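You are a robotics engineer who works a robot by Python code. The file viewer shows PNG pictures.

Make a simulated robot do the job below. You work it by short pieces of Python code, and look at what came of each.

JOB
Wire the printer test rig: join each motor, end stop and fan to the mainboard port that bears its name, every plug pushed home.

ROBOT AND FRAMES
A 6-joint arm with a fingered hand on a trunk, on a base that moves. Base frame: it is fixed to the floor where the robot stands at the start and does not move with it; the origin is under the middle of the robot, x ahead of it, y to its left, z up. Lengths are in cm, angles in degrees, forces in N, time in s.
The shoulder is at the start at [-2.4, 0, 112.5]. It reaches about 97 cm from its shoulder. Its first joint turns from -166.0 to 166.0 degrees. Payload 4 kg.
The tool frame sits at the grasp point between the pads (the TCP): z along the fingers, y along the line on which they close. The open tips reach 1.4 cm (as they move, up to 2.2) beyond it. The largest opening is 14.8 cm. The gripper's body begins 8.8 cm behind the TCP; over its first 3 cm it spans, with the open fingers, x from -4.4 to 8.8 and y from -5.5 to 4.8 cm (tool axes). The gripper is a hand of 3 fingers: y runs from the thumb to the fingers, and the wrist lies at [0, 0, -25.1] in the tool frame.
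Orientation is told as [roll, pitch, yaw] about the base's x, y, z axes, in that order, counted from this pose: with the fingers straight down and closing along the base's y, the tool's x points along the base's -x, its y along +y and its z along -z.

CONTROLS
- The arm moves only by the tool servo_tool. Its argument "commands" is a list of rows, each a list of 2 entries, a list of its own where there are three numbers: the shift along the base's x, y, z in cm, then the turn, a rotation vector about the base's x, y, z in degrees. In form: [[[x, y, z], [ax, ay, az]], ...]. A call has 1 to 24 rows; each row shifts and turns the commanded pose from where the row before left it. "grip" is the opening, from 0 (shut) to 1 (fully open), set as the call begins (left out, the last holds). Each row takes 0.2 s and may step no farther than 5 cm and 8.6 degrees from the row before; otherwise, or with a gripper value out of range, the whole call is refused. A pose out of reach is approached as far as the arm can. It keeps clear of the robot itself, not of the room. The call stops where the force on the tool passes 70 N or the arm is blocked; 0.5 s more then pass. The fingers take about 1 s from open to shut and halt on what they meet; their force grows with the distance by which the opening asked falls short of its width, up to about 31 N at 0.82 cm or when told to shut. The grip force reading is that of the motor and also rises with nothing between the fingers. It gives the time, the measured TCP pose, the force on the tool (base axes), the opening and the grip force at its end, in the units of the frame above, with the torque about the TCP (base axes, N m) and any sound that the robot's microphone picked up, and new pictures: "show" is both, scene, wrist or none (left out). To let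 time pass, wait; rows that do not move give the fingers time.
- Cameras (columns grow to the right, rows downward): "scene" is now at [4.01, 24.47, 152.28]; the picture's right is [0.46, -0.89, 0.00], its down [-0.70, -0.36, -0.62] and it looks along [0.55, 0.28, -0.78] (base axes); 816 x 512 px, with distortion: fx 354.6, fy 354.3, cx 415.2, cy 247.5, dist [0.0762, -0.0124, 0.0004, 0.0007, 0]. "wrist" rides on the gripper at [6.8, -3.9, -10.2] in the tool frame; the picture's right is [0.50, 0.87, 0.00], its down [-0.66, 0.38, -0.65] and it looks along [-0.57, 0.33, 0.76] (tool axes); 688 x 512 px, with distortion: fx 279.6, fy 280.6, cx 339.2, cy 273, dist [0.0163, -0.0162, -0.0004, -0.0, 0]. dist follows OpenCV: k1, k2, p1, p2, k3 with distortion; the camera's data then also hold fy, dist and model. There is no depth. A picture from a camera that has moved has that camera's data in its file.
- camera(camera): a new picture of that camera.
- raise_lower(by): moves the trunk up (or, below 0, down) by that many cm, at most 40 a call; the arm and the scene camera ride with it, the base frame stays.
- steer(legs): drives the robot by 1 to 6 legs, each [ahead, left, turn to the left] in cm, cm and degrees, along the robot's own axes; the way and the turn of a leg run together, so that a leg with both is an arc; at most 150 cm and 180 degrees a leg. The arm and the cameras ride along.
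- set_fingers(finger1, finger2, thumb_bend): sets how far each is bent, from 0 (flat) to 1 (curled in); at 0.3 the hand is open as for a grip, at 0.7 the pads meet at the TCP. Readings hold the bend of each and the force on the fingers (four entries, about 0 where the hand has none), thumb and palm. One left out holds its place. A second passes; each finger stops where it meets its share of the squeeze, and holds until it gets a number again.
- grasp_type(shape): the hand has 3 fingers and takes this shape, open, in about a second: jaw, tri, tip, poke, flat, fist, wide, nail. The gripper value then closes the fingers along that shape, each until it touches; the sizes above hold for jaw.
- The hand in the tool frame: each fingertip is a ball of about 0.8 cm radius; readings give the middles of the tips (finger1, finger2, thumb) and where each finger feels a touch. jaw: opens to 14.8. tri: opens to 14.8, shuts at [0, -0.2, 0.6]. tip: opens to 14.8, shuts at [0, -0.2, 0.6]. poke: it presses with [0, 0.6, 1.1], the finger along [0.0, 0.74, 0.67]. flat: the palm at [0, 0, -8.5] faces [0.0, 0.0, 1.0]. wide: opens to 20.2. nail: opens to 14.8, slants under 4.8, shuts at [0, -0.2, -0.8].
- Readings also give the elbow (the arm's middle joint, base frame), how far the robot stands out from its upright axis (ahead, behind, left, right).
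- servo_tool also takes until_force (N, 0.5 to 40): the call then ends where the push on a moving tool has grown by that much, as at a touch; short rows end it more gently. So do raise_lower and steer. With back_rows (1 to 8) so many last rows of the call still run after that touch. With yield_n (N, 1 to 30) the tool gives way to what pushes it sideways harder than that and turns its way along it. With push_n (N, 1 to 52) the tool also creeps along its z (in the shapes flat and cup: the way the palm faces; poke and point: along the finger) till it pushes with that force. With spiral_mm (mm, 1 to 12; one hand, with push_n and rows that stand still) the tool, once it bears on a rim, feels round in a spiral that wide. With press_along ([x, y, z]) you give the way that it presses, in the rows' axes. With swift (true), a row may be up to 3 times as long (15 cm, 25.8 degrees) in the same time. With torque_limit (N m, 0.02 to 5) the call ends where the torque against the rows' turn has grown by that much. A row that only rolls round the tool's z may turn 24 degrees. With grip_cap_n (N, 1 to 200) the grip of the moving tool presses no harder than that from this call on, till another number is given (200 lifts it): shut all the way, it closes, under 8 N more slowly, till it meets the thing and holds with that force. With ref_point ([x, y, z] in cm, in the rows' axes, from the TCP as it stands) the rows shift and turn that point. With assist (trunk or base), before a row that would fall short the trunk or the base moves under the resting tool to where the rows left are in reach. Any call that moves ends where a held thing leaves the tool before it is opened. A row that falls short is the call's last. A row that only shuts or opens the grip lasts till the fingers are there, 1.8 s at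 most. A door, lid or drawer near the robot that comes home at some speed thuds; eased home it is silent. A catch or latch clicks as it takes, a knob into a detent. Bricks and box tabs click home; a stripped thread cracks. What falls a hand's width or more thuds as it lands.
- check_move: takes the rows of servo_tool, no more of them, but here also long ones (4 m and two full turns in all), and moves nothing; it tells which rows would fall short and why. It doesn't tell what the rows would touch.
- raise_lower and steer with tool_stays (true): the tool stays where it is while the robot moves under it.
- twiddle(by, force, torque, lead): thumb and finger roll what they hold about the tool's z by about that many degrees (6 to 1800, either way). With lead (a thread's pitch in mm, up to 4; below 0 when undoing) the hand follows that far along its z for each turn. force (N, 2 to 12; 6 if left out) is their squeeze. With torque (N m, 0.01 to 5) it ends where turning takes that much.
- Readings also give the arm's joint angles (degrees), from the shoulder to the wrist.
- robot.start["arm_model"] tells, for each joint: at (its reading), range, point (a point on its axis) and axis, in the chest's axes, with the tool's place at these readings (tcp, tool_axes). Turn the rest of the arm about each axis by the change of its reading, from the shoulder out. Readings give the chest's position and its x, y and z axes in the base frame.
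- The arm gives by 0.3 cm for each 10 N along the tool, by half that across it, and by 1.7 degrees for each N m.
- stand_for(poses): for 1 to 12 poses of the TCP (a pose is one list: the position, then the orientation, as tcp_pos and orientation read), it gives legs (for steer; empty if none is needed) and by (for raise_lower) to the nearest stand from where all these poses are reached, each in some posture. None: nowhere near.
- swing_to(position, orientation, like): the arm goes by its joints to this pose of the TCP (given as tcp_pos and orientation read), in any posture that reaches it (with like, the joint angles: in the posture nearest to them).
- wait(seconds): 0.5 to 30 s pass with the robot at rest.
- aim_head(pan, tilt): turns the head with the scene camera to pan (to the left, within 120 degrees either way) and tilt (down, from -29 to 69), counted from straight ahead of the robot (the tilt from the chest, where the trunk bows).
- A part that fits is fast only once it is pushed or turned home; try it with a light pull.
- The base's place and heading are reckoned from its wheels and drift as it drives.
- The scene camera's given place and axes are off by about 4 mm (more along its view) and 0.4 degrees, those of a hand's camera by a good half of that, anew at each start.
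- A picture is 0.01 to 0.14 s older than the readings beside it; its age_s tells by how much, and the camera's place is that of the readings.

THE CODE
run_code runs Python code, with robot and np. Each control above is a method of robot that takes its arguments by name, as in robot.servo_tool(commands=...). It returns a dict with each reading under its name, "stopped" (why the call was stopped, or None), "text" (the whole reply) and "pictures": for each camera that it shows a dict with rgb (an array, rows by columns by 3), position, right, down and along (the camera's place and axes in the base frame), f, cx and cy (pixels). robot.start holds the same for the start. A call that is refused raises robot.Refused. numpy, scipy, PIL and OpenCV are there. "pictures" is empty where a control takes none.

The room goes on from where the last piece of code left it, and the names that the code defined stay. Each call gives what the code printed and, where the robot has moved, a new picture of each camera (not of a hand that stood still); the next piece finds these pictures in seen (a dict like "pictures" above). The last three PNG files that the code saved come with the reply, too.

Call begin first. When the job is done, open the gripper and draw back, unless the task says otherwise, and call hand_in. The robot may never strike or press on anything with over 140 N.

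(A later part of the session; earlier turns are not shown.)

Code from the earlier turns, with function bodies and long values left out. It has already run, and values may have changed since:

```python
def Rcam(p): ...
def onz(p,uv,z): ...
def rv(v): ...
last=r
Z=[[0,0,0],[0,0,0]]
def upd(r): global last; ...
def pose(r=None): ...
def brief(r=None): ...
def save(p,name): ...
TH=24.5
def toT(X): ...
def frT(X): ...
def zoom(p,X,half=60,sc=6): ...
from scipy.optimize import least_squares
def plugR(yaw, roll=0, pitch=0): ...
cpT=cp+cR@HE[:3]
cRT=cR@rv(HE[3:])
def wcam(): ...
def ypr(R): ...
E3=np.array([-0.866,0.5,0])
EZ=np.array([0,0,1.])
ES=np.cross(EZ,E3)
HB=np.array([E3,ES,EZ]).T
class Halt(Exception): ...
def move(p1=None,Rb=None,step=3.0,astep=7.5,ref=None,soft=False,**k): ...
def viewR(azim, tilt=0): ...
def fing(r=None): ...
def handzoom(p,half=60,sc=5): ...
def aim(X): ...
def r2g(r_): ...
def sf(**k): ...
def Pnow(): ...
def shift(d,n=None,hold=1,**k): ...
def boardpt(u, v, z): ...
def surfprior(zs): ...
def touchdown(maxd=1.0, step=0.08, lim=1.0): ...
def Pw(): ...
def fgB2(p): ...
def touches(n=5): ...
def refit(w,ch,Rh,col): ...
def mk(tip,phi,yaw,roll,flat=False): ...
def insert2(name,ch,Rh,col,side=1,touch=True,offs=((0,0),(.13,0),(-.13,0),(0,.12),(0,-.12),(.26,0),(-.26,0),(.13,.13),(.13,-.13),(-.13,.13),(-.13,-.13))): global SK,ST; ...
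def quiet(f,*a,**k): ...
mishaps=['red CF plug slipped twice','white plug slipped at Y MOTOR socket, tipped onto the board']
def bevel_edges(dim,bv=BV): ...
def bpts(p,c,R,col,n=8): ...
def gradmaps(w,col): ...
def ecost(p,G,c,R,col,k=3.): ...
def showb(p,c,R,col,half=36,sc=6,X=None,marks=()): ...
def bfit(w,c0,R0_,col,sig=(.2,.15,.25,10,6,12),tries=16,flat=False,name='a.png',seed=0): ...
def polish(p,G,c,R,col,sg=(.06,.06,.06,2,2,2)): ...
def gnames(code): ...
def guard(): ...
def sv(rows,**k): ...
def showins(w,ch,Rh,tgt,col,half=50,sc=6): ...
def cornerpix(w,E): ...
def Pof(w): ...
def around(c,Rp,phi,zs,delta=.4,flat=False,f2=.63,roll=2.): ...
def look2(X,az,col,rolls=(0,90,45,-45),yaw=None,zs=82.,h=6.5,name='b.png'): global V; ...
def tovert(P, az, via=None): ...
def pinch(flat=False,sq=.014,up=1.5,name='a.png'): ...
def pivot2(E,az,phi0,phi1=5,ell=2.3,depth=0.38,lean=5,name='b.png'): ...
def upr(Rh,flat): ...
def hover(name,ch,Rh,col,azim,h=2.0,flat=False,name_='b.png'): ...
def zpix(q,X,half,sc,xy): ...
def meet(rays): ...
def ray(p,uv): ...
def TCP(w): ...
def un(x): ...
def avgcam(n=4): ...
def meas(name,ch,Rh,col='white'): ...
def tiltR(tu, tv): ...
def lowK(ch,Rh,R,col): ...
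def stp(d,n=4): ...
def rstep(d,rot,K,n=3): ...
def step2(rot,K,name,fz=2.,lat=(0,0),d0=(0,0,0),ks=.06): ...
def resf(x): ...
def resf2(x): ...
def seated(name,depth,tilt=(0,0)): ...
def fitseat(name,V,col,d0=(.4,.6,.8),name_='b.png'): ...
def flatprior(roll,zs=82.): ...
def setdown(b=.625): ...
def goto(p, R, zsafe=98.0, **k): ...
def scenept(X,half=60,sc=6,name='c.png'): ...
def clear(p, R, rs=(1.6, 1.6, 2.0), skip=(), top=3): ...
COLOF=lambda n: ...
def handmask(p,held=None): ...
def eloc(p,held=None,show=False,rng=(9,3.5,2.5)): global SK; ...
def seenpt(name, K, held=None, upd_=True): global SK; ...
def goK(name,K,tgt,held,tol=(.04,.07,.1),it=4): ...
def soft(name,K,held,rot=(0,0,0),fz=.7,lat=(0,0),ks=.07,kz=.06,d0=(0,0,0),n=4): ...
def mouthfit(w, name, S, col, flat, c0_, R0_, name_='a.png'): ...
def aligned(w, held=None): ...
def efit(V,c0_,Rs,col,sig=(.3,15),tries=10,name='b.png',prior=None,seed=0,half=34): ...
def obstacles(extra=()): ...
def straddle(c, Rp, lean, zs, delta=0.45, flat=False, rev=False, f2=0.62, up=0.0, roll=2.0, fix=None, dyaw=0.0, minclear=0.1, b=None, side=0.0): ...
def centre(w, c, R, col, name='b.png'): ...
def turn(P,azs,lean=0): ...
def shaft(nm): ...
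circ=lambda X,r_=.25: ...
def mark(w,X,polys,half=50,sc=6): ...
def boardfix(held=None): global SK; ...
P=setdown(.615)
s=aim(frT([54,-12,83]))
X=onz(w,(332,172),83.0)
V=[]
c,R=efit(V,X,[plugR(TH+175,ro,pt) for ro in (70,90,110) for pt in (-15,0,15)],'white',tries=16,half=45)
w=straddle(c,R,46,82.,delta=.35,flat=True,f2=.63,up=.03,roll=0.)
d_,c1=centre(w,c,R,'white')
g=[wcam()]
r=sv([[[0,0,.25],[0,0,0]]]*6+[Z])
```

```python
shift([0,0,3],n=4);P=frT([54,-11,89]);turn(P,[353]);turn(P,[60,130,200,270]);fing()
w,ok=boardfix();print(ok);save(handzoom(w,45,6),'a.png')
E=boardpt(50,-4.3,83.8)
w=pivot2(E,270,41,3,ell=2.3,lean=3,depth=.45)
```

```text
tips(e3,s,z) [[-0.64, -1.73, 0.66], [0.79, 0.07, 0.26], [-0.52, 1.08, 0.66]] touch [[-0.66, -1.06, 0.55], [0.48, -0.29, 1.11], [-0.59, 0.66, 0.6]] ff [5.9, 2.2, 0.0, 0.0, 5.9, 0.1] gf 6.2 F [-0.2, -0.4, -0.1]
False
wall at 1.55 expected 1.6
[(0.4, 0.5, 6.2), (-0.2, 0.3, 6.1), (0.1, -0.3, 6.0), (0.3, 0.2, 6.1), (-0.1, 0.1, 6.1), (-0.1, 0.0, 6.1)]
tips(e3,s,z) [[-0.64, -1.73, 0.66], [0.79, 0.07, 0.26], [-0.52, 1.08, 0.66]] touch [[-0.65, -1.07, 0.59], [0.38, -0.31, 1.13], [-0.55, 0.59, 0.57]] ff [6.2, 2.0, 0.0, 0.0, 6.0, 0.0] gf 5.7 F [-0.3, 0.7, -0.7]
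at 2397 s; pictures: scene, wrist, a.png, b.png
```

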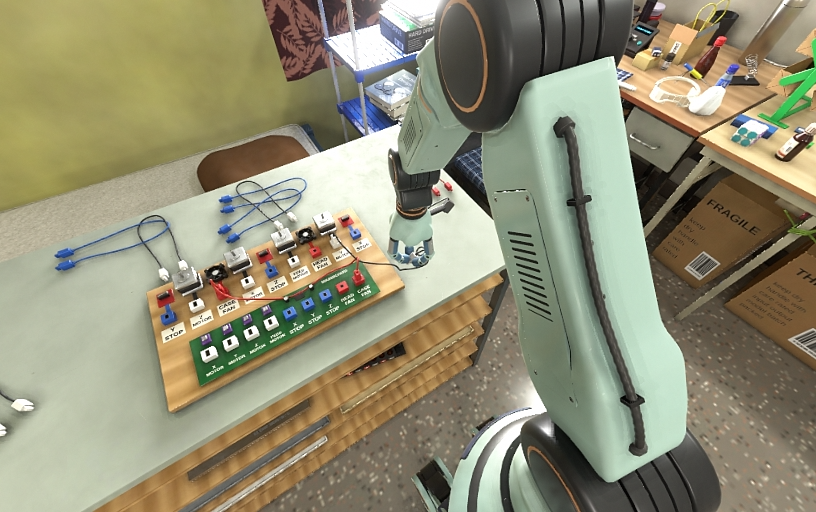

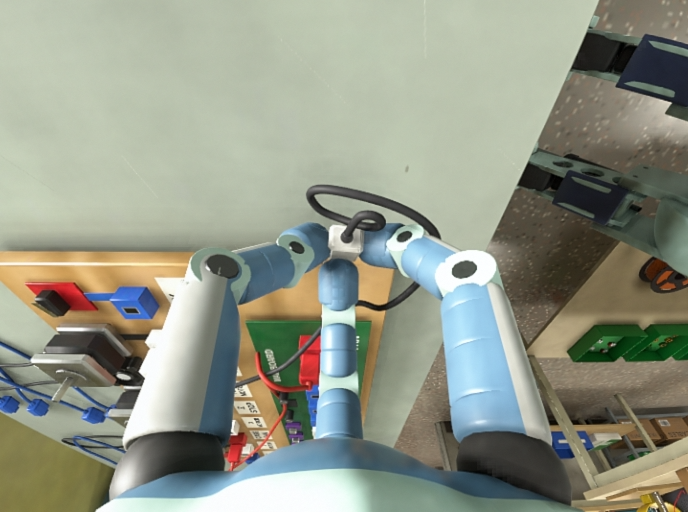

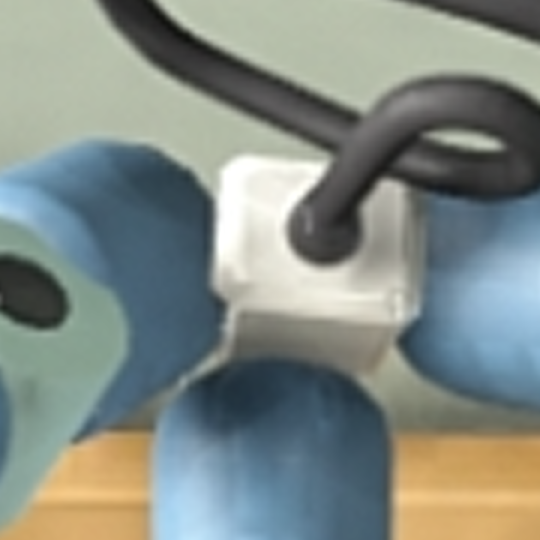

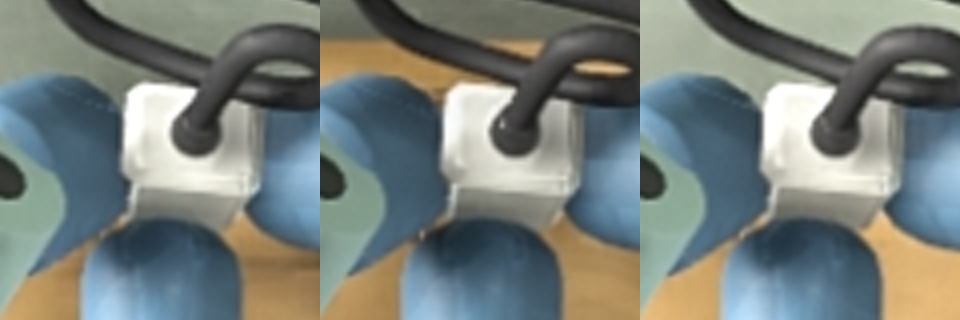

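```python
w=pivot2(E,270,53,22,ell=2.1,lean=-8,depth=.5)
```

```text
wall at 1.42 expected 1.48
[(1.0, -0.2, 5.8), (0.2, -0.1, 4.2), (0.1, -0.2, 2.6), (-0.1, -0.2, 2.0), (0.2, -0.3, 2.0)]
tips(e3,s,z) [[-0.62, -1.39, 0.61], [1.22, 0.01, 0.6], [-0.65, 1.08, 0.64]] touch [[-0.69, -0.88, 0.63], None, [-0.57, 0.75, 0.67]] ff [2.0, 0.1, 0.0, 0.0, 2.0, 0.0] gf 0.8 F [-0.7, 1.1, -0.2]
at 2417 s; pictures: scene, wrist, b.png
```

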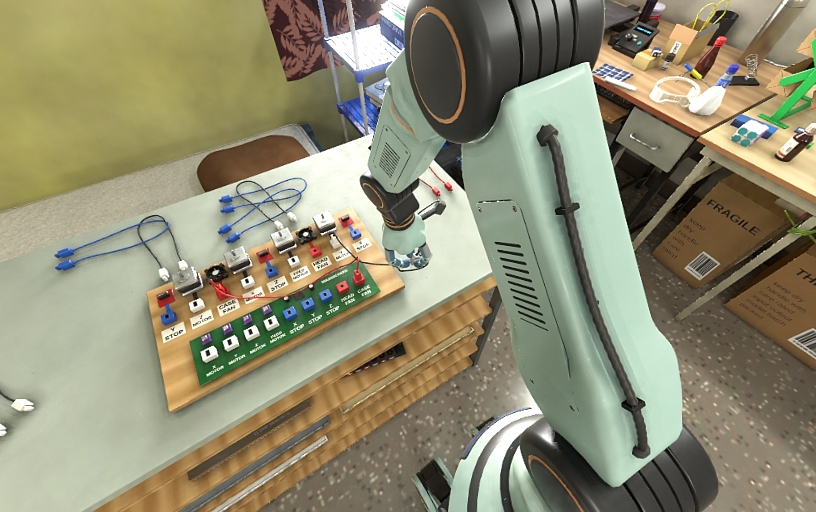

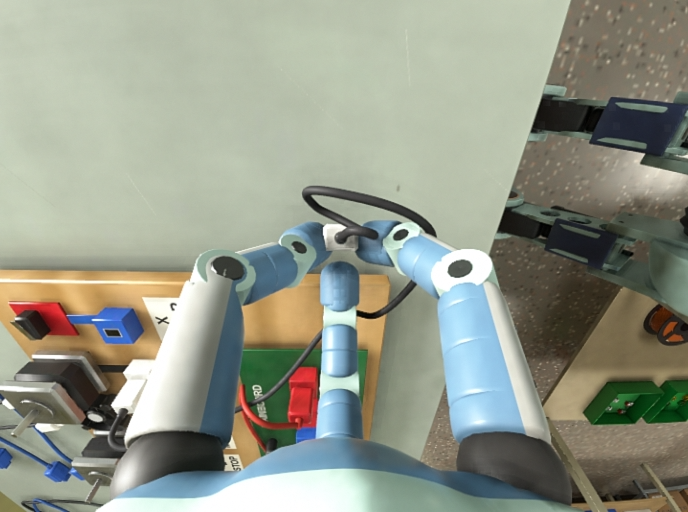

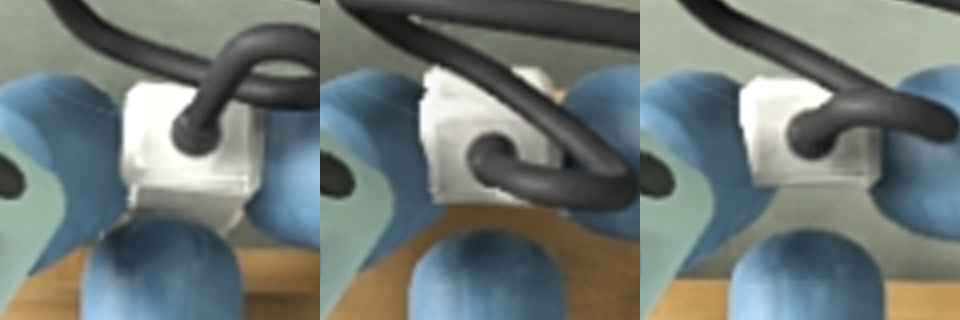

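```python
Tc=touches(12); Ft=np.array(last['fingertips']); print((Tc@HB).round(2),((Tc-Ft)@HB).round(2));fing()
w=avgcam(4);save(handzoom(w,32,12),'a.png')
```

```text
code116:8: RuntimeWarning: Mean of empty slice
  return np.nanmean(np.array(T,float),0)
[[-0.66 -0.84  0.58]
 [  nan   nan   nan]
 [-0.58  0.82  0.69]] [[-0.04  0.54 -0.03]
 [  nan   nan   nan]
 [ 0.06 -0.26  0.05]]
tips(e3,s,z) [[-0.62, -1.39, 0.61], [1.22, 0.01, 0.6], [-0.65, 1.08, 0.64]] touch [[-0.62, -0.87, 0.57], None, [-0.49, 0.85, 0.67]] ff [2.1, 0.1, 0.0, 0.1, 1.8, 0.0] gf 0.5 F [0.0, 0.4, 0.0]
at 2424 s; pictures: scene, wrist, a.png
```

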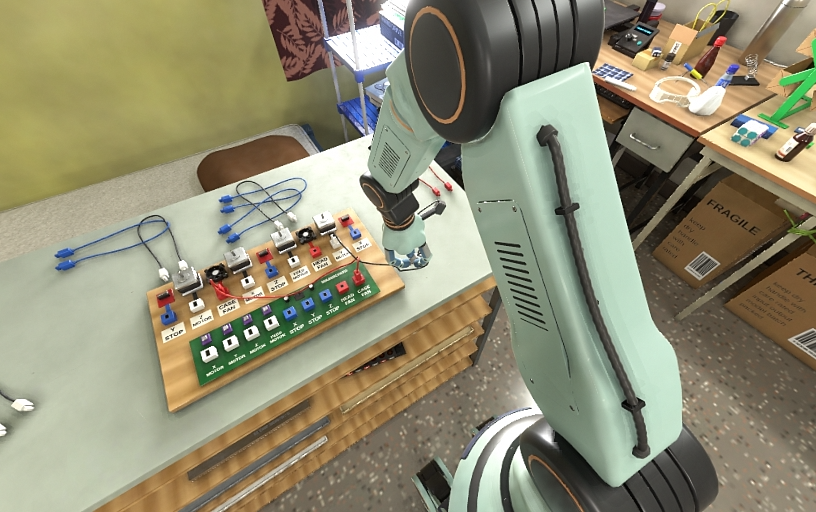

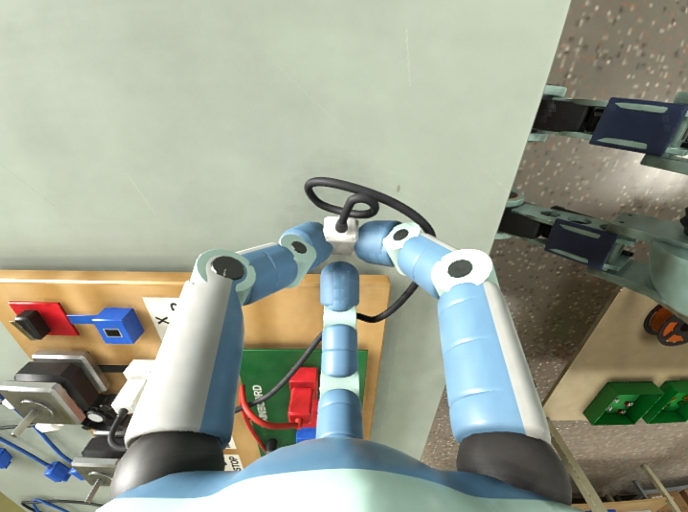

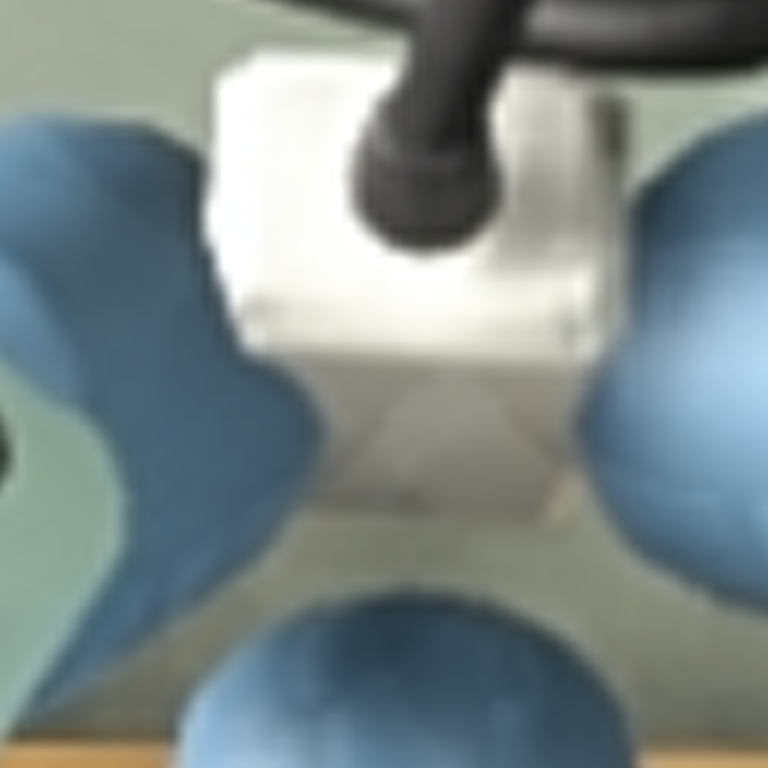

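```python
shift([0,0,2]);P=frT([55,-14,87.5]);turn(P,[200,130,60,0]);fing();turn(frT([55,-16,84.3]),[0],38);fing()
for i in range(14):
    r=sv([[[0,0,-.1],[0,0,0]],Z,Z,Z])
    if r['mean force'][2]>.7: break
shift([0,0,.15]);sv([Z]*3,grip=r2g(2.3),grip_cap_n=200);P=Pw();shift([0,0,4],n=4);goto(P+[0,0,14],viewR(0),step=3)
g=[]
for sh in ('tip','tri','nail'):
    upd(robot.grasp_type(shape=sh))
    for gv in (.3,.15,.06,0.):
        sv([Z]*3,grip=gv);print(sh,gv,(np.array(last['fingertips'])@HB).round(2).tolist(),last['gripper_width'],last['bend'])
        if gv==.06: g.append(handzoom(wcam(),110,2))
upd(robot.grasp_type(shape='jaw'));sv([Z]*3,grip=r2g(3.5))
for b in (.7,.75,.8,.9,1.0,.62,.15,0):
    sf(finger2=b);print(b,(np.array(last['fingertips'])@HB).round(2).tolist()[1])
    if b==1.0: g.append(handzoom(wcam(),110,2))
sv([Z]*3,grip=r2g(2.4)); save(np.hstack(g),'a.png')
```

```text
tips(e3,s,z) [[-0.62, -1.39, 0.61], [1.22, 0.01, 0.6], [-0.65, 1.08, 0.64]] touch [[-0.59, -0.84, 0.54], None, [-0.7, 0.81, 0.72]] ff [2.0, 0.0, 0.0, 0.0, 2.1, 0.1] gf 0.8 F [0.9, 0.0, 0.2]
tips(e3,s,z) [[-0.62, -1.39, 0.61], [1.22, 0.01, 0.6], [-0.65, 1.08, 0.64]] touch [[-0.64, -0.74, 0.58], None, [-0.7, 0.83, 0.69]] ff [2.0, 0.1, 0.0, 0.0, 2.2, 0.1] gf 0.2 F [-0.2, 0.1, -0.6]
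tip 0.3 [[-1.49, -2.58, 0.53], [2.94, -0.06, 0.48], [-1.47, 2.67, 0.51]] 4.49 [0.58, 0.58, 0.58]
tip 0.15 [[-0.95, -1.52, 0.53], [1.85, -0.09, 0.61], [-1.0, 1.58, 0.59]] 2.18 [0.64, 0.64, 0.64]
tip 0.06 [[-0.6, -1.05, 0.5], [1.12, 0.0, 0.48], [-0.6, 0.98, 0.6]] 1.0 [0.68, 0.68, 0.67]
tip 0.0 [[-0.29, -0.51, 0.56], [0.59, 0.03, 0.48], [-0.23, 0.43, 0.48]] 0.0 [0.71, 0.71, 0.7]
tri 0.3 [[-1.46, -2.53, 0.64], [3.05, -0.03, 0.52], [-1.51, 2.5, 0.62]] 4.35 [0.58, 0.58, 0.58]
tri 0.15 [[-0.92, -1.61, 0.56], [1.82, 0.07, 0.6], [-0.96, 1.66, 0.57]] 2.14 [0.64, 0.64, 0.64]
tri 0.06 [[-0.55, -0.94, 0.61], [1.05, 0.03, 0.66], [-0.59, 1.04, 0.58]] 0.78 [0.68, 0.68, 0.68]
tri 0.0 [[-0.3, -0.45, 0.56], [0.54, 0.08, 0.51], [-0.22, 0.46, 0.5]] 0.0 [0.71, 0.71, 0.7]
nail 0.3 [[-1.39, -2.66, -0.83], [2.9, 0.12, -0.76], [-1.55, 2.59, -0.88]] 4.34 [0.62, 0.62, 0.51]
nail 0.15 [[-0.87, -1.53, -0.84], [1.82, -0.06, -0.91], [-0.98, 1.64, -0.84]] 2.15 [0.7, 0.7, 0.57]
nail 0.06 [[-0.56, -1.07, -0.79], [1.18, 0.05, -0.71], [-0.53, 0.98, -0.8]] 0.78 [0.73, 0.73, 0.61]
nail 0.0 [[-0.27, -0.55, -0.85], [0.74, -0.09, -0.8], [-0.2, 0.42, -0.81]] 0.0 [0.75, 0.75, 0.84]
0.7 [0.93, -0.05, 0.6]
0.75 [-0.06, 0.02, -0.03]
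0.8 [-0.83, -0.0, -0.97]
0.9 [-1.85, 0.02, -2.63]
1.0 [-1.98, 0.02, -4.48]
0.62 [1.12, -0.06, -0.4]
0.15 [8.08, -0.05, 0.3]
0 [11.13, 0.02, -1.31]
at 2492 s; pictures: scene, wrist, a.png
```

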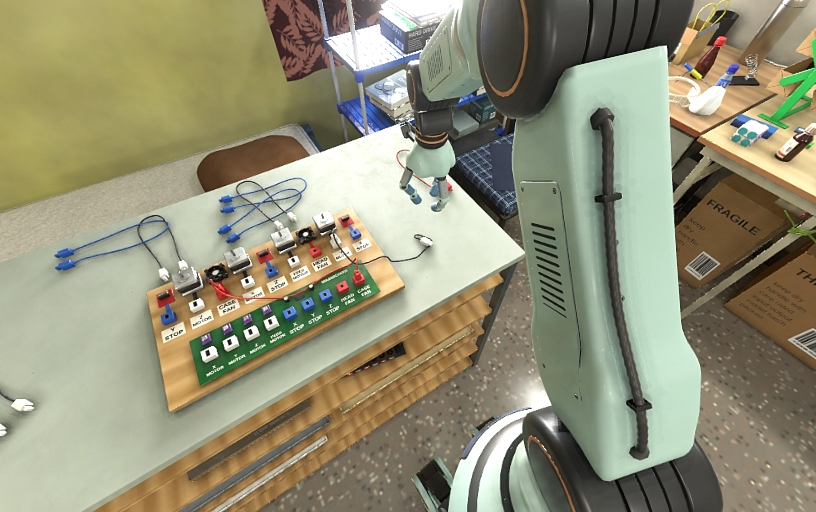

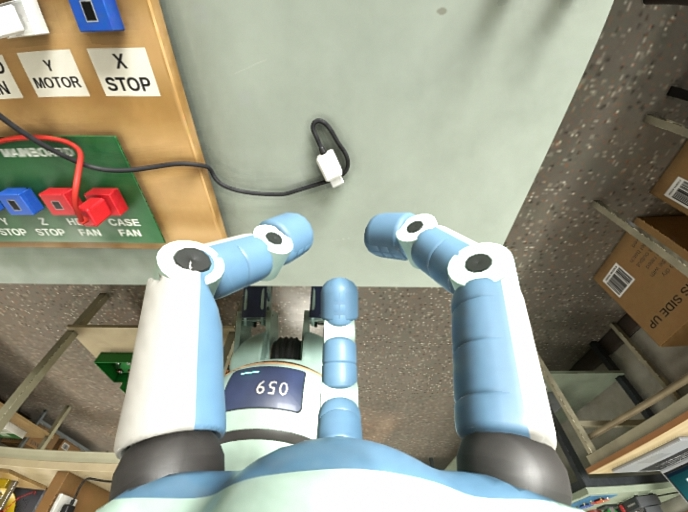

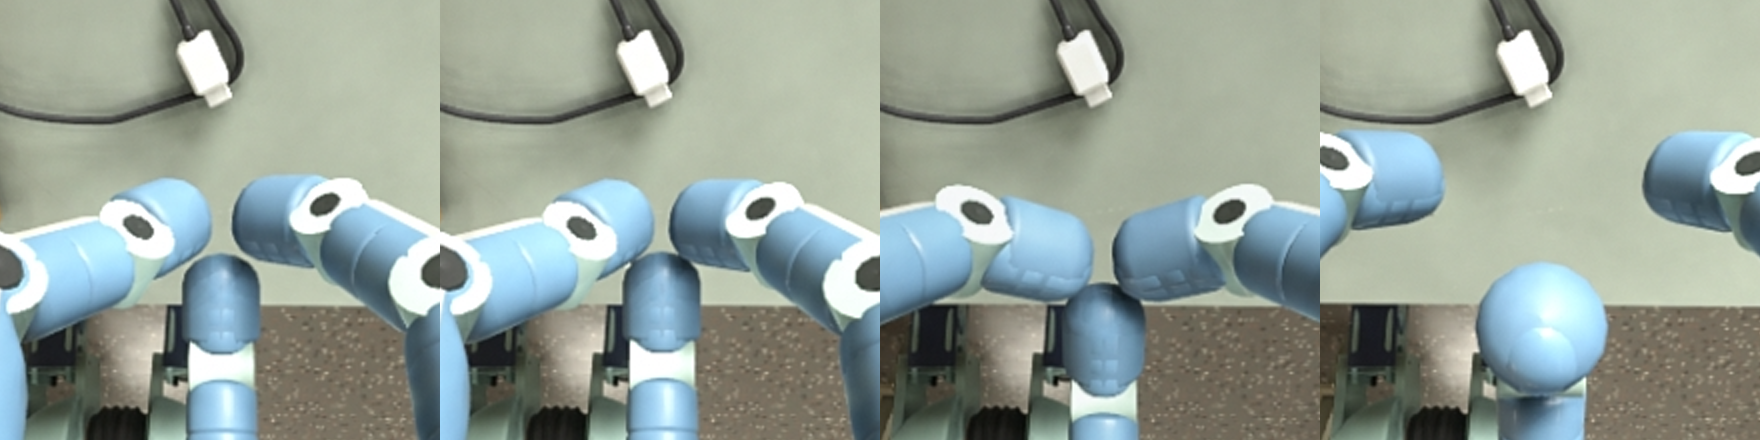

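```python
sv([Z]*2,grip=r2g(3.0));D=[];g=[]
for b in (.6,.66,.7,.73,.76,.78,.8,.82,.84,.87,.92,1.0):
    sf(finger2=b);
    if b in(.6,): sf(finger2=b)
    t=(np.array(last['fingertips'])@HB)[1];D.append([b,t[0],t[2]])
    if b in(.8,.84): g.append(handzoom(wcam(),90,3))
D=np.array(D);print(D.round(2).tolist())
L1,L2,L3=5.36,3.45,2.29;J1=np.array([3.8,-9.3])
def chain(a): 
    P=[J1]
    for L,t in zip((L1,L2,L3),np.cumsum(a)): P.append(P[-1]+L*np.array([-np.sin(np.radians(t)),np.cos(np.radians(t))]))
    return np.array(P)
k=D[:,0]>=.7
fn=lambda x:np.r_[np.concatenate([chain(x[:3]+x[3:]*(b-.7)/.3)[-1]-[e,z] for b,e,z in D[k]])/.05,(x[:3]-[-8,36,27])/4]
sol=least_squares(fn,[-8,36,27,10,40,40]);print(sol.x.round(1),np.abs(sol.fun).max())
for b in (.7,.78,.8,.82,.84,.87): a=sol.x[:3]+sol.x[3:]*(b-.7)/.3;print(b,chain(a)[1:].round(2).tolist(),round(a.sum()))
sv([Z]*3,grip=r2g(2.4));save(np.hstack(g),'a.png')
```

```text
[[0.6, 2.68, 0.6], [0.66, 1.55, 0.62], [0.7, 0.82, 0.56], [0.73, 0.23, 0.24], [0.76, -0.2, -0.21], [0.78, -0.5, -0.5], [0.8, -0.78, -0.96], [0.82, -0.93, -1.08], [0.84, -1.25, -1.59], [0.87, -1.48, -2.11], [0.92, -1.83, -2.97], [1.0, -2.13, -4.52]]
[-4.  31.5 23.   8.6 45.6 12.3] 2.1244718731229884
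0.7 [[4.17, -3.95], [2.57, -0.89], [0.8, 0.56]] 51
0.78 [[3.95, -3.94], [1.64, -1.38], [-0.48, -0.54]] 68
0.8 [[3.9, -3.94], [1.43, -1.53], [-0.75, -0.85]] 73
0.82 [[3.85, -3.94], [1.23, -1.69], [-1.0, -1.19]] 77
0.84 [[3.79, -3.94], [1.04, -1.86], [-1.22, -1.53]] 82
0.87 [[3.71, -3.94], [0.78, -2.13], [-1.51, -2.06]] 88
at 2507 s; pictures: scene, wrist, a.png
```

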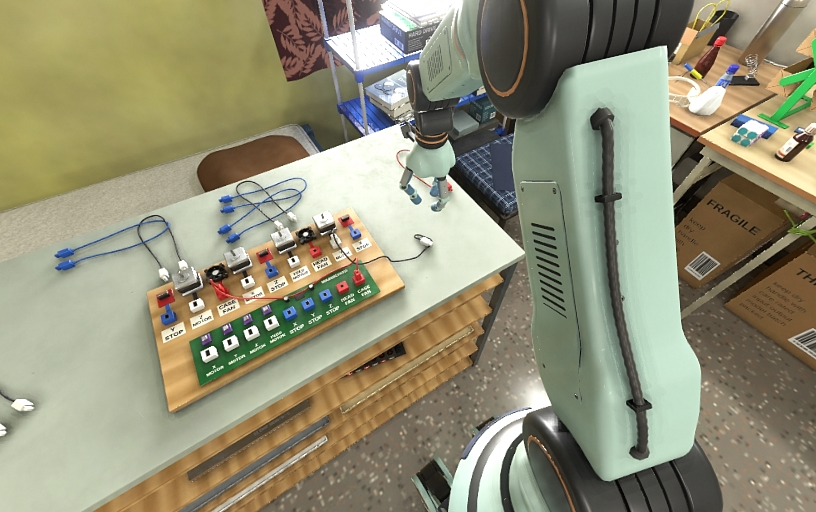

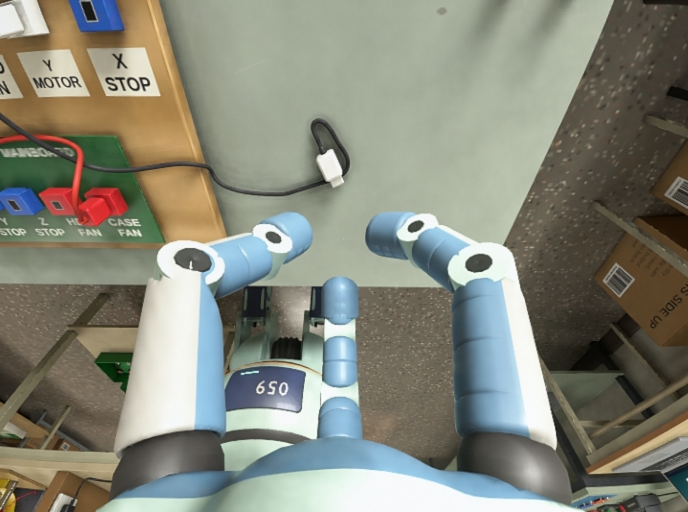

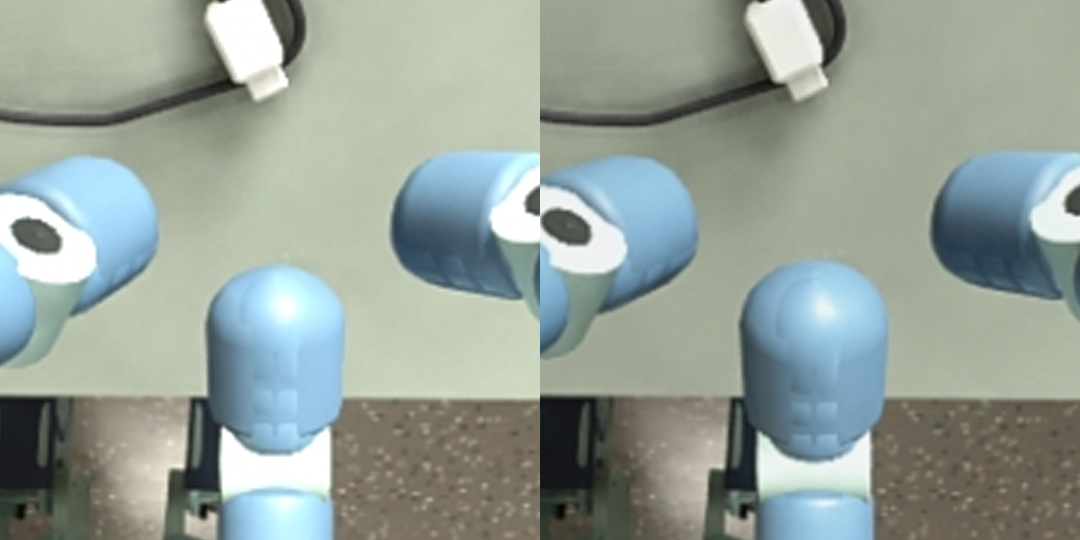

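```python
def handpts(rs=(1.6,1.6,1.6)):
    S=[]
    for az,r_ in zip((30,150,-90),rs):
        e=np.array([np.cos(np.radians(az)),np.sin(np.radians(az)),0])
        if r_<0: ch=[(-1.22,-1.53,.97),(1.04,-1.86,.95),(3.8,-3.94,1.05),(3.8,-9.3,1.2)]
        else: ch=[(r_,0.6,.95),(np.interp(r_,[.8,1.8,8.2],[2.6,3.55,7.9]),np.interp(r_,[1.8,8.2],[-.87,-1.55]),.9),(np.interp(r_,[.8,1.8,8.2],[4.2,4.9,6.65]),np.interp(r_,[1.8,8.2],[-4.05,-4.8]),1.05),(3.8,-9.3,1.2)]
        for a,b in zip(ch,ch[1:]):
            for t in np.linspace(0,1,4): x=np.array(a)*(1-t)+np.array(b)*t;S.append(np.r_[e*x[0]+EZ*x[1],x[2]])
    for z,r_ in [(-12,4.8),(-16,4.5),(-20,5),(-25,6)]: S.append([0,0,z,r_])
    for k in (-1.2,0,1.2): S.append(np.r_[-E3*8.4+ES*k+EZ*-11.0,1.2])
    return np.array(S)
def radii():
    T=np.array(last['fingertips']);rs=np.hypot(T[:,0],T[:,1])
    if T[1]@E3<0: rs[1]=-1
    return rs
def straddle(c,Rp,lean,zs,delta=.45,flat=False,rev=False,f2=.84,up=.03,roll=0.,fix=None,dyaw=0.,minclear=.1,b=None,side=0.,col=None):
    # thumb and finger 1 on both sides of the plug; rev: camera on the nose side
    yaw=ypr(Rp)[0];Rq=plugR(TH+yaw);n=Rq[:,0];R=viewR(yaw+dyaw+(0 if rev else 180),lean);R=rv(n*roll*np.sign((R@ES)@Rq[:,1]))@R
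    P=c-delta*n+side*Rq[:,1];P[2]=zs+1.3
    b1=0.634 if flat else 0.648;b=b or (0.615 if flat else 0.628);sf(finger1=b,thumb_bend=b,finger2=f2);Pt=Pnow()
    cl=clear(P+[0,0,.1]-R@Pt,R,radii());print('clear',cl)
    if cl[0][0]<minclear: raise Halt('too close')
    goto(P+[0,0,3.5]-R@Pt,R)
    if fix: 
        r=eloc(wcam())
        if r: P=P+frT(r[1][:3]);print('board shift',r[1][:3].round(2))
    move(P+[0,0,1.3]-R@Pt,R,step=.8);move(pose()[0]+P+[0,0,.15]-Pw(),R,step=.5)
    if col:
        d_,c1=centre(wcam(),c,Rp,col);d_[2]=0;P=P+d_;print('centre',toT(d_));shift(d_,n=1,hold=1)
    if b1-b>.005: sf(finger1=b1,thumb_bend=b1)
    shift(P-Pw());d,F=touchdown(.8);print('touch',d,F,'P',toT(Pw()-P)+[0,0,1.3],last['finger forces'])
    for i in range(4):
        r=shift([0,0,.05 if i else max(F-.5,0)/30+up],n=1,hold=3)
        if max(r['finger forces'])<.35 and r['mean force'][2]<.6: break
    return wcam()
def pinch(flat=False,up=1.5,name='a.png',b2=None):
    b1,b2=(.642,b2 or .663) if flat else (.658,b2 or .679);g=[wcam()]
    sf(finger1=b1,thumb_bend=b1)
    if max(last['finger forces'])>.5: print('early touch',last['finger forces'])
    sf(finger1=b2-.001,thumb_bend=b2+.001);g.append(wcam())
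    r=sv([[[0,0,.2],[0,0,0]]]*2+[[[0,0,(up-.4)/3],[0,0,0]]]*3+[Z]);fing();g.append(wcam())
    if name: save(np.hstack([handzoom(q,36,4) for q in g]),name)
    if r['stopped'] or min(r['finger forces'][0],r['finger forces'][4])<2: raise Halt('not held %s'%r['stopped'])
X=onz(wcam(),(330,167),82.8);V=[]
for a in (20,100): goto(X+[0,0,5.8],viewR(a),step=3,astep=8);V.append(avgcam(2))
c,R=efit(V,X,[plugR(TH+200,ro,pt) for ro in (80,100) for pt in (-10,0)],'white',tries=12,half=45,name='c.png')
```

```text
efit [(-104, [54.92, -15.08, 82.54], [-155.0, -10.0, 88.0]), (-104, [54.91, -15.07, 82.58], [-154.0, -8.0, 86.0]), (-102, [55.04, -15.06, 82.84], [-155.0, -4.0, 89.0])]
at 2510 s; pictures: scene, wrist, c.png
```

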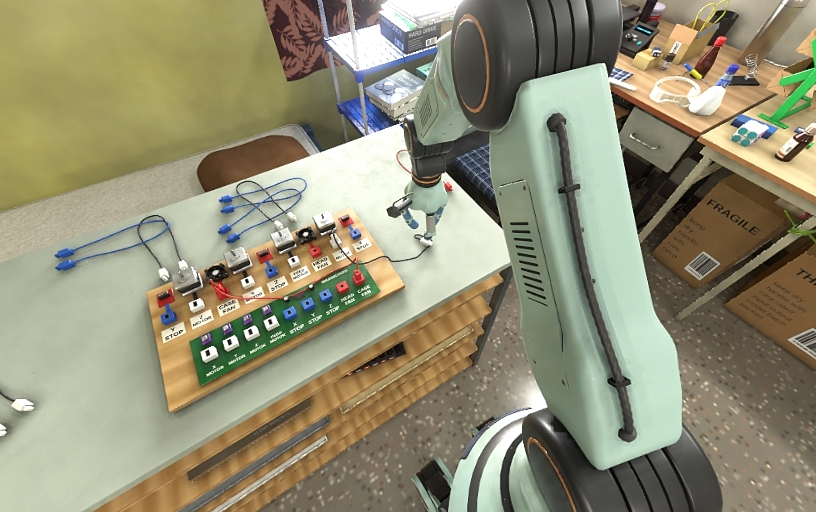

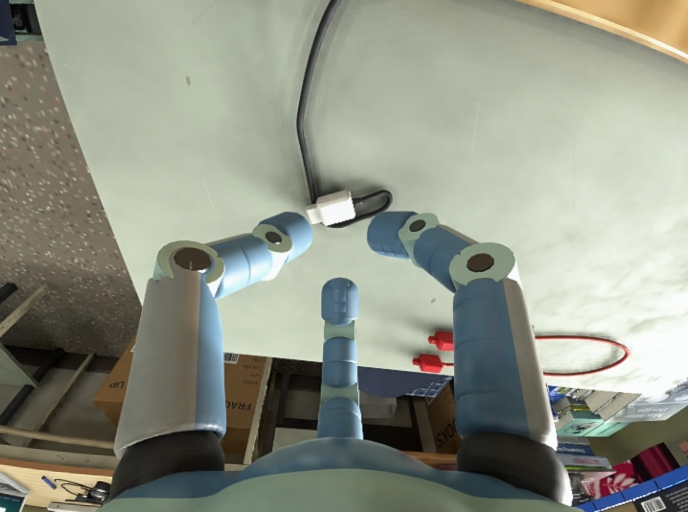

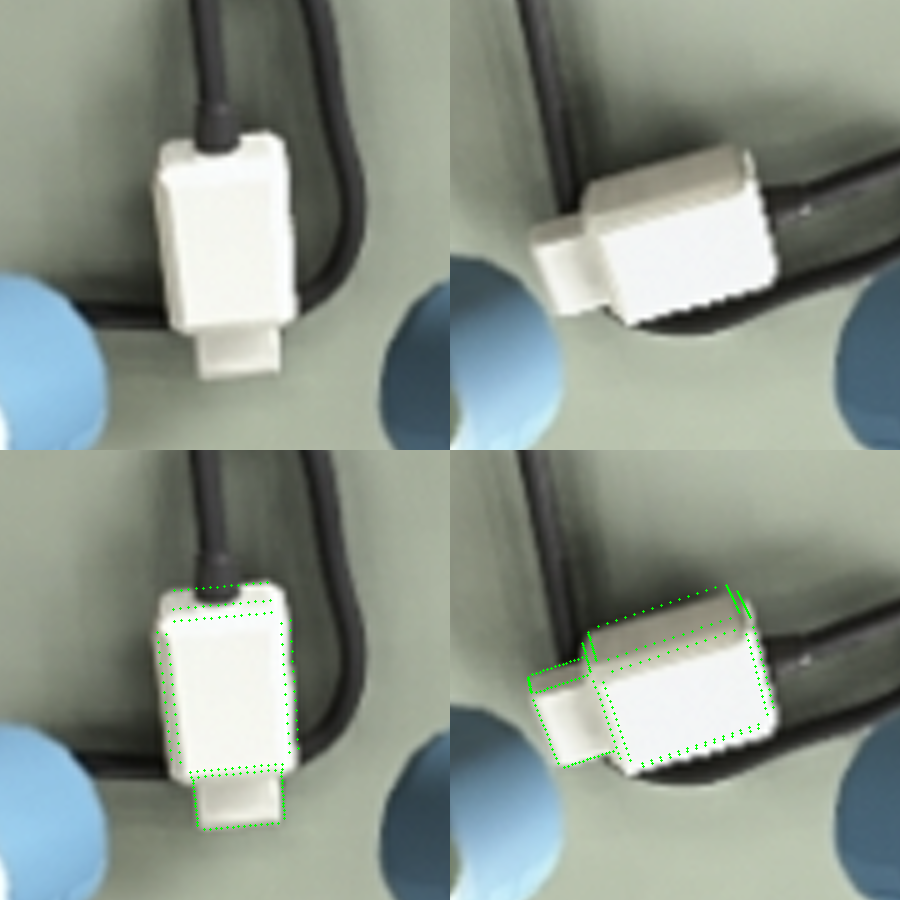

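```python
w=straddle(c,R,47,82.,delta=.45,flat=True,col='white');fing();brief()
pinch(True)
```

```text
clear [(0.44, 'table', 'th0'), (3.62, 'board', 'cam'), (5.06, 'dXSstop', 'cam')]
centre [ 0.04 -0.08  0.  ]
touch 0.32 1.02 P [-0.03 -0.11  0.99] [0.1, 0.0, 0.0, 0.1, 0.1, 0.0]
tips(e3,s,z) [[-1.02, -1.74, 0.6], [-1.25, 0.06, -1.59], [-0.99, 1.89, 0.61]] touch [] ff [0.0, 0.1, 0.0, 0.0, 0.0, 0.0] gf 0.0 F [-0.3, 0.3, -0.2]
t 2522.5 p [56.45, 9.06, 84.27] o [28.1, -39.2, -170.5] F [-0.3, 0.3, -0.2] w 2.1 ff [0.0, 0.1, 0.0, 0.0, 0.0, 0.0] J [4.0, 66.7, 0.0, 52.4, -21.0, 95.7, 96.1]  
tips(e3,s,z) [[-0.78, -1.49, 0.58], [-1.25, 0.06, -1.59], [-0.61, 1.01, 0.29]] touch [[-0.82, -1.05, 0.74], None, [-0.95, 0.64, 1.02]] ff [7.7, 0.0, 0.0, 0.0, 8.3, 0.0] gf 8.0 F [-0.3, -0.1, 0.7]
at 2526 s; pictures: scene, wrist, b.png, a.png
```

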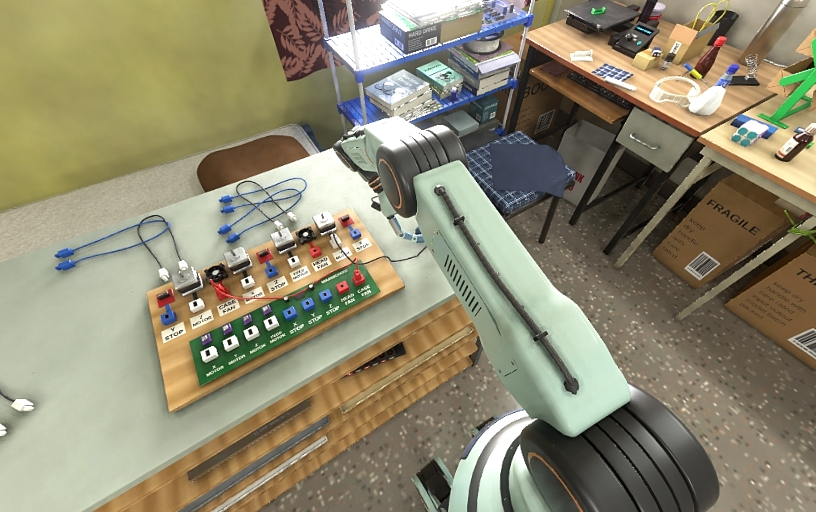

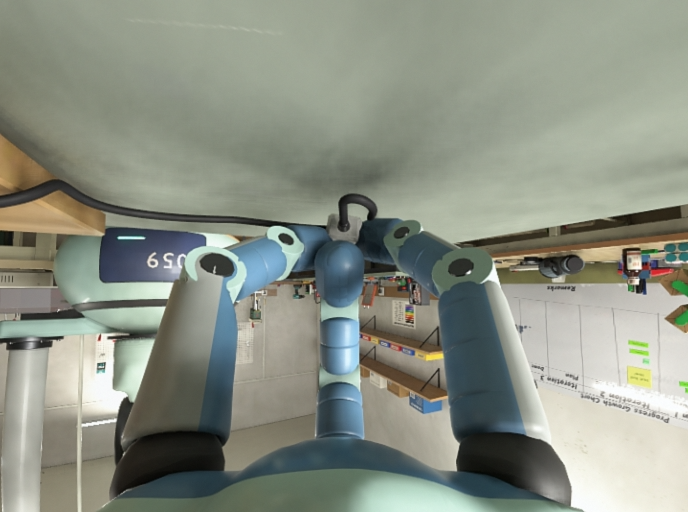

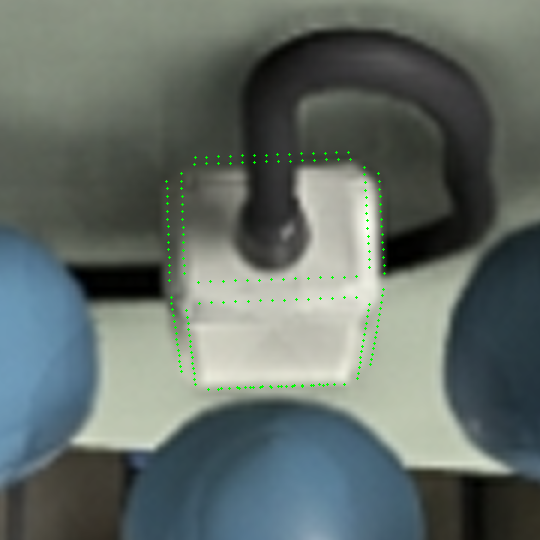

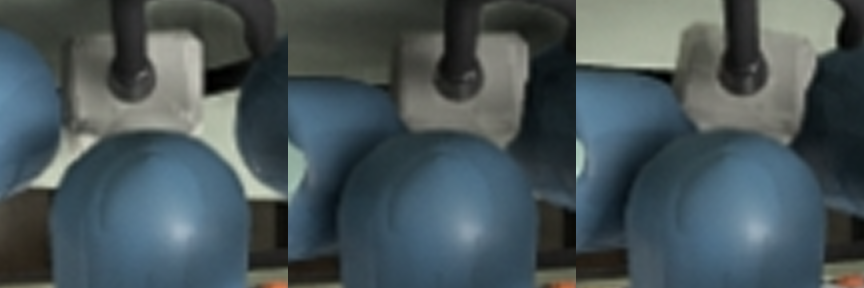

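```python
shift([0,0,1.5],n=3);P=frT([54,-12,87]);turn(P,[25]);fing()
Tc=touches(8); Ft=np.array(last['fingertips']); print((Tc@HB).round(2),((Tc-Ft)@HB).round(2),last['bend'])
w=avgcam(3);save(handzoom(w,50,8),'a.png')
```

```text
tips(e3,s,z) [[-0.81, -1.37, 0.6], [-1.25, 0.06, -1.59], [-0.56, 0.99, 0.18]] touch [[-0.93, -0.88, 0.88], None, [-0.86, 0.79, 1.07]] ff [7.1, 0.0, 0.0, 0.0, 7.9, 0.0] gf 7.1 F [0.9, -0.1, -0.1]
[[-0.9  -0.84  0.88]
 [  nan   nan   nan]
 [-0.9   0.75  1.09]] [[-0.09  0.53  0.28]
 [  nan   nan   nan]
 [-0.33 -0.24  0.91]] [0.65, 0.84, 0.67]
at 2531 s; pictures: scene, wrist, a.png
```

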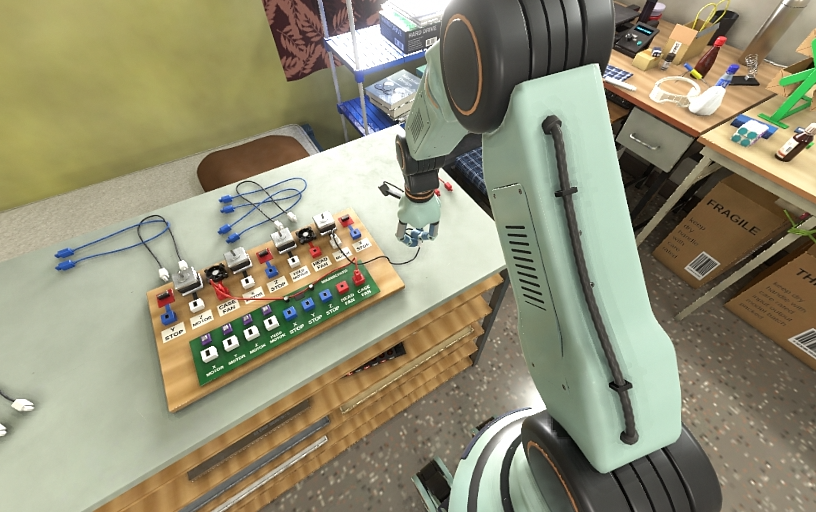

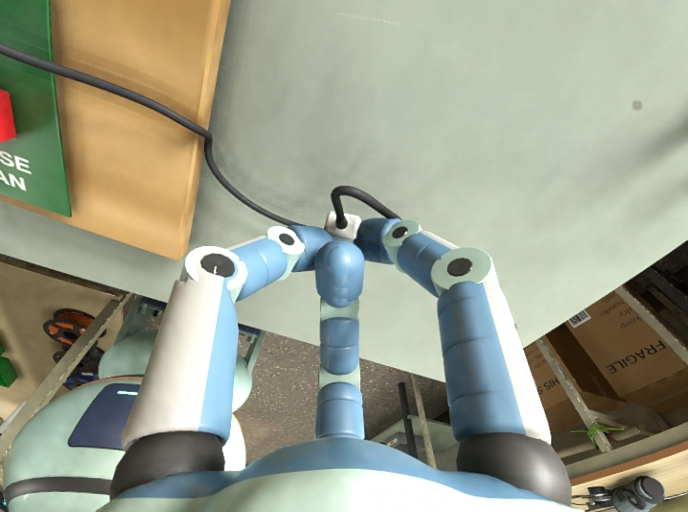

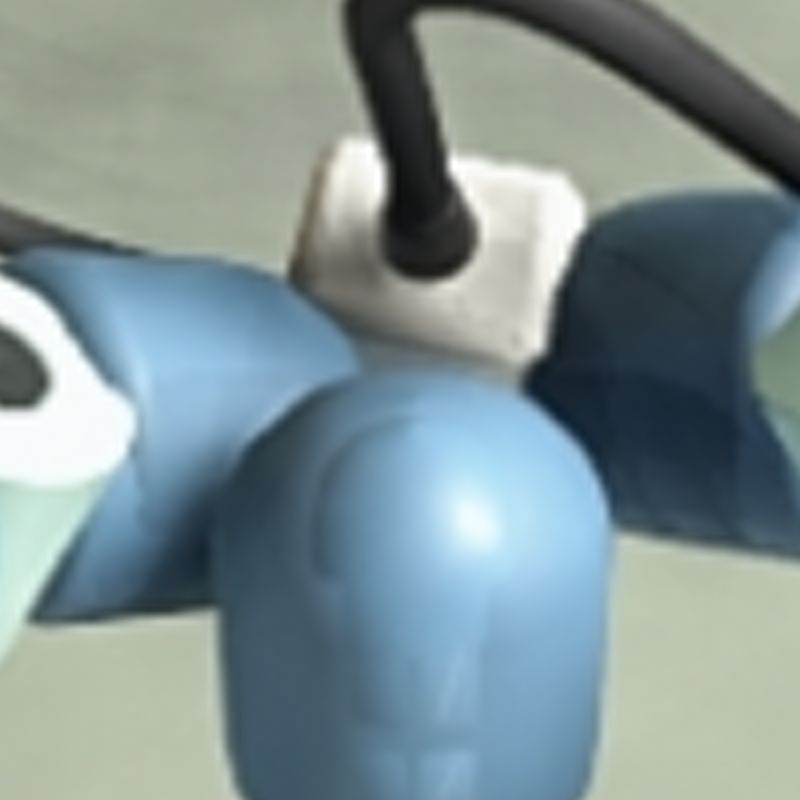

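```python
def pivot3(E,az,phi0,phi1,ell=2.2,depth=0.45,lean=0,Pv=None,name='b.png',stand=1.0):
    Rw=viewR(az,lean);n=frT([np.cos(np.radians(az)),np.sin(np.radians(az)),0]);Pt=Pnow() if Pv is None else Pv;k=np.array([0,0,1.])
    a0,a1=np.radians(phi0+lean),np.radians(phi1+lean)
    P=E+n*(ell*np.sin(a0)+stand-.4)+k*(ell*np.cos(a0)-depth)
    cur=lambda:(lambda w:w['position']+Rcam(w)@cRT.T@(Pt-cpT))(wcam())
    move(P+k*2.5+n*.5-Rw@Pt,Rw,step=1.5,astep=6);move(P-Rw@Pt,Rw,step=.7);g=[wcam()]
    for i in range(20):
        r=sv([[(-n*.1).tolist(),[0,0,0]],Z,Z,Z,Z])
        if np.array(r['mean force'])@n>.65: break
    else: raise Halt('no wall')
    print('wall at',round(float((cur()-E)@n),2),'nominal',round(ell*np.sin(a0),2))
    N=int(np.ceil((phi0-phi1)/7));ph=np.linspace(a0,a1,N+1);out=[]
    for a,b in zip(ph,ph[1:]):
        d=ell*(n*(np.sin(b)-np.sin(a))+k*(np.cos(b)-np.cos(a)))
        r=sv([[(d/2).tolist(),[0,0,0]]]*2+[Z]*2)
        if r['stopped']: raise Halt(r['stopped'])
        F=np.array(r['mean force']);out.append((round(float(F@n),1),round(float(F[2]),1),r['finger forces'][0],r['finger forces'][1]))
        if np.linalg.norm(F)>5: print('abort');break
    print(out);g.append(wcam());shift(n*1.5+k*.3,n=3);shift(n*1.5+k*1,n=2);g.append(wcam());fing()
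    if name: save(np.hstack([handzoom(q,40,4) for q in g]),name)
    return g[-1]
turn(frT([50,-9,87]),[100]);turn(frT([44.5,-3,87.5]),[180]);fing()
w=pivot3(boardpt(47.0,-1.8,83.8),180,52,15,ell=2.2,lean=-10,Pv=HB@np.array([-.9,0,.98]))
```

```text
tips(e3,s,z) [[-0.81, -1.37, 0.6], [-1.25, 0.06, -1.59], [-0.56, 0.99, 0.18]] touch [[-0.82, -0.83, 0.88], None, [-0.92, 0.84, 1.21]] ff [7.2, 0.0, 0.1, 0.1, 7.7, 0.0] gf 7.7 F [-0.7, 0.9, 0.2]
Traceback (most recent call last):
  File "code271", line 23, in <module>
    w=pivot3(boardpt(47.0,-1.8,83.8),180,52,15,ell=2.2,lean=-10,Pv=HB@np.array([-.9,0,.98]))
  File "code271", line 10, in pivot3
    else: raise Halt('no wall')
          ^^^^^^^^^^^^^^^^^^^^^
Halt: no wall
at 2560 s; pictures: scene, wrist
```

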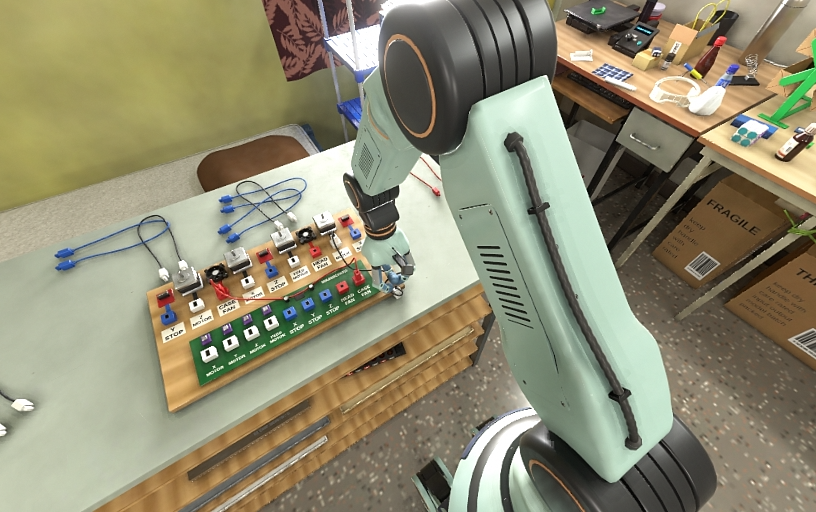

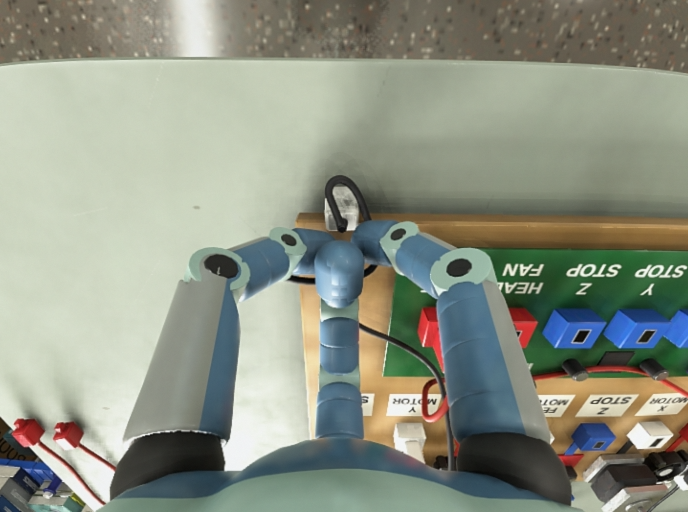

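```python
mishaps.append('white plug A slipped out at the board front edge (1 cm)')
fing();g=[wcam()];shift([0,0,4],n=5);fing();sv([Z]*3,grip=r2g(2.6));V=[]
X=frT([46.2,-1.8,83.8])
for a in (180,250,110): goto(X+[0,0,6],viewR(a),step=2,astep=8);V.append(avgcam(2))
save(np.hstack([zoom(q,X,55,3)[0] for q in g+V]),'a.png')
```

```text
tips(e3,s,z) [[-0.62, -1.39, 0.63], [-1.25, 0.06, -1.59], [-0.48, 0.82, 0.06]] touch [] ff [0.0, 0.0, 0.1, 0.0, 0.0, 0.1] gf 0.0 F [0.0, -0.8, 0.2]
tips(e3,s,z) [[-0.62, -1.39, 0.63], [-1.25, 0.06, -1.59], [-0.48, 0.82, 0.06]] touch [] ff [0.1, 0.0, 0.1, 0.1, 0.0, 0.1] gf 0.0 F [0.1, -0.7, 0.7]
at 2570 s; pictures: scene, wrist, a.png
```

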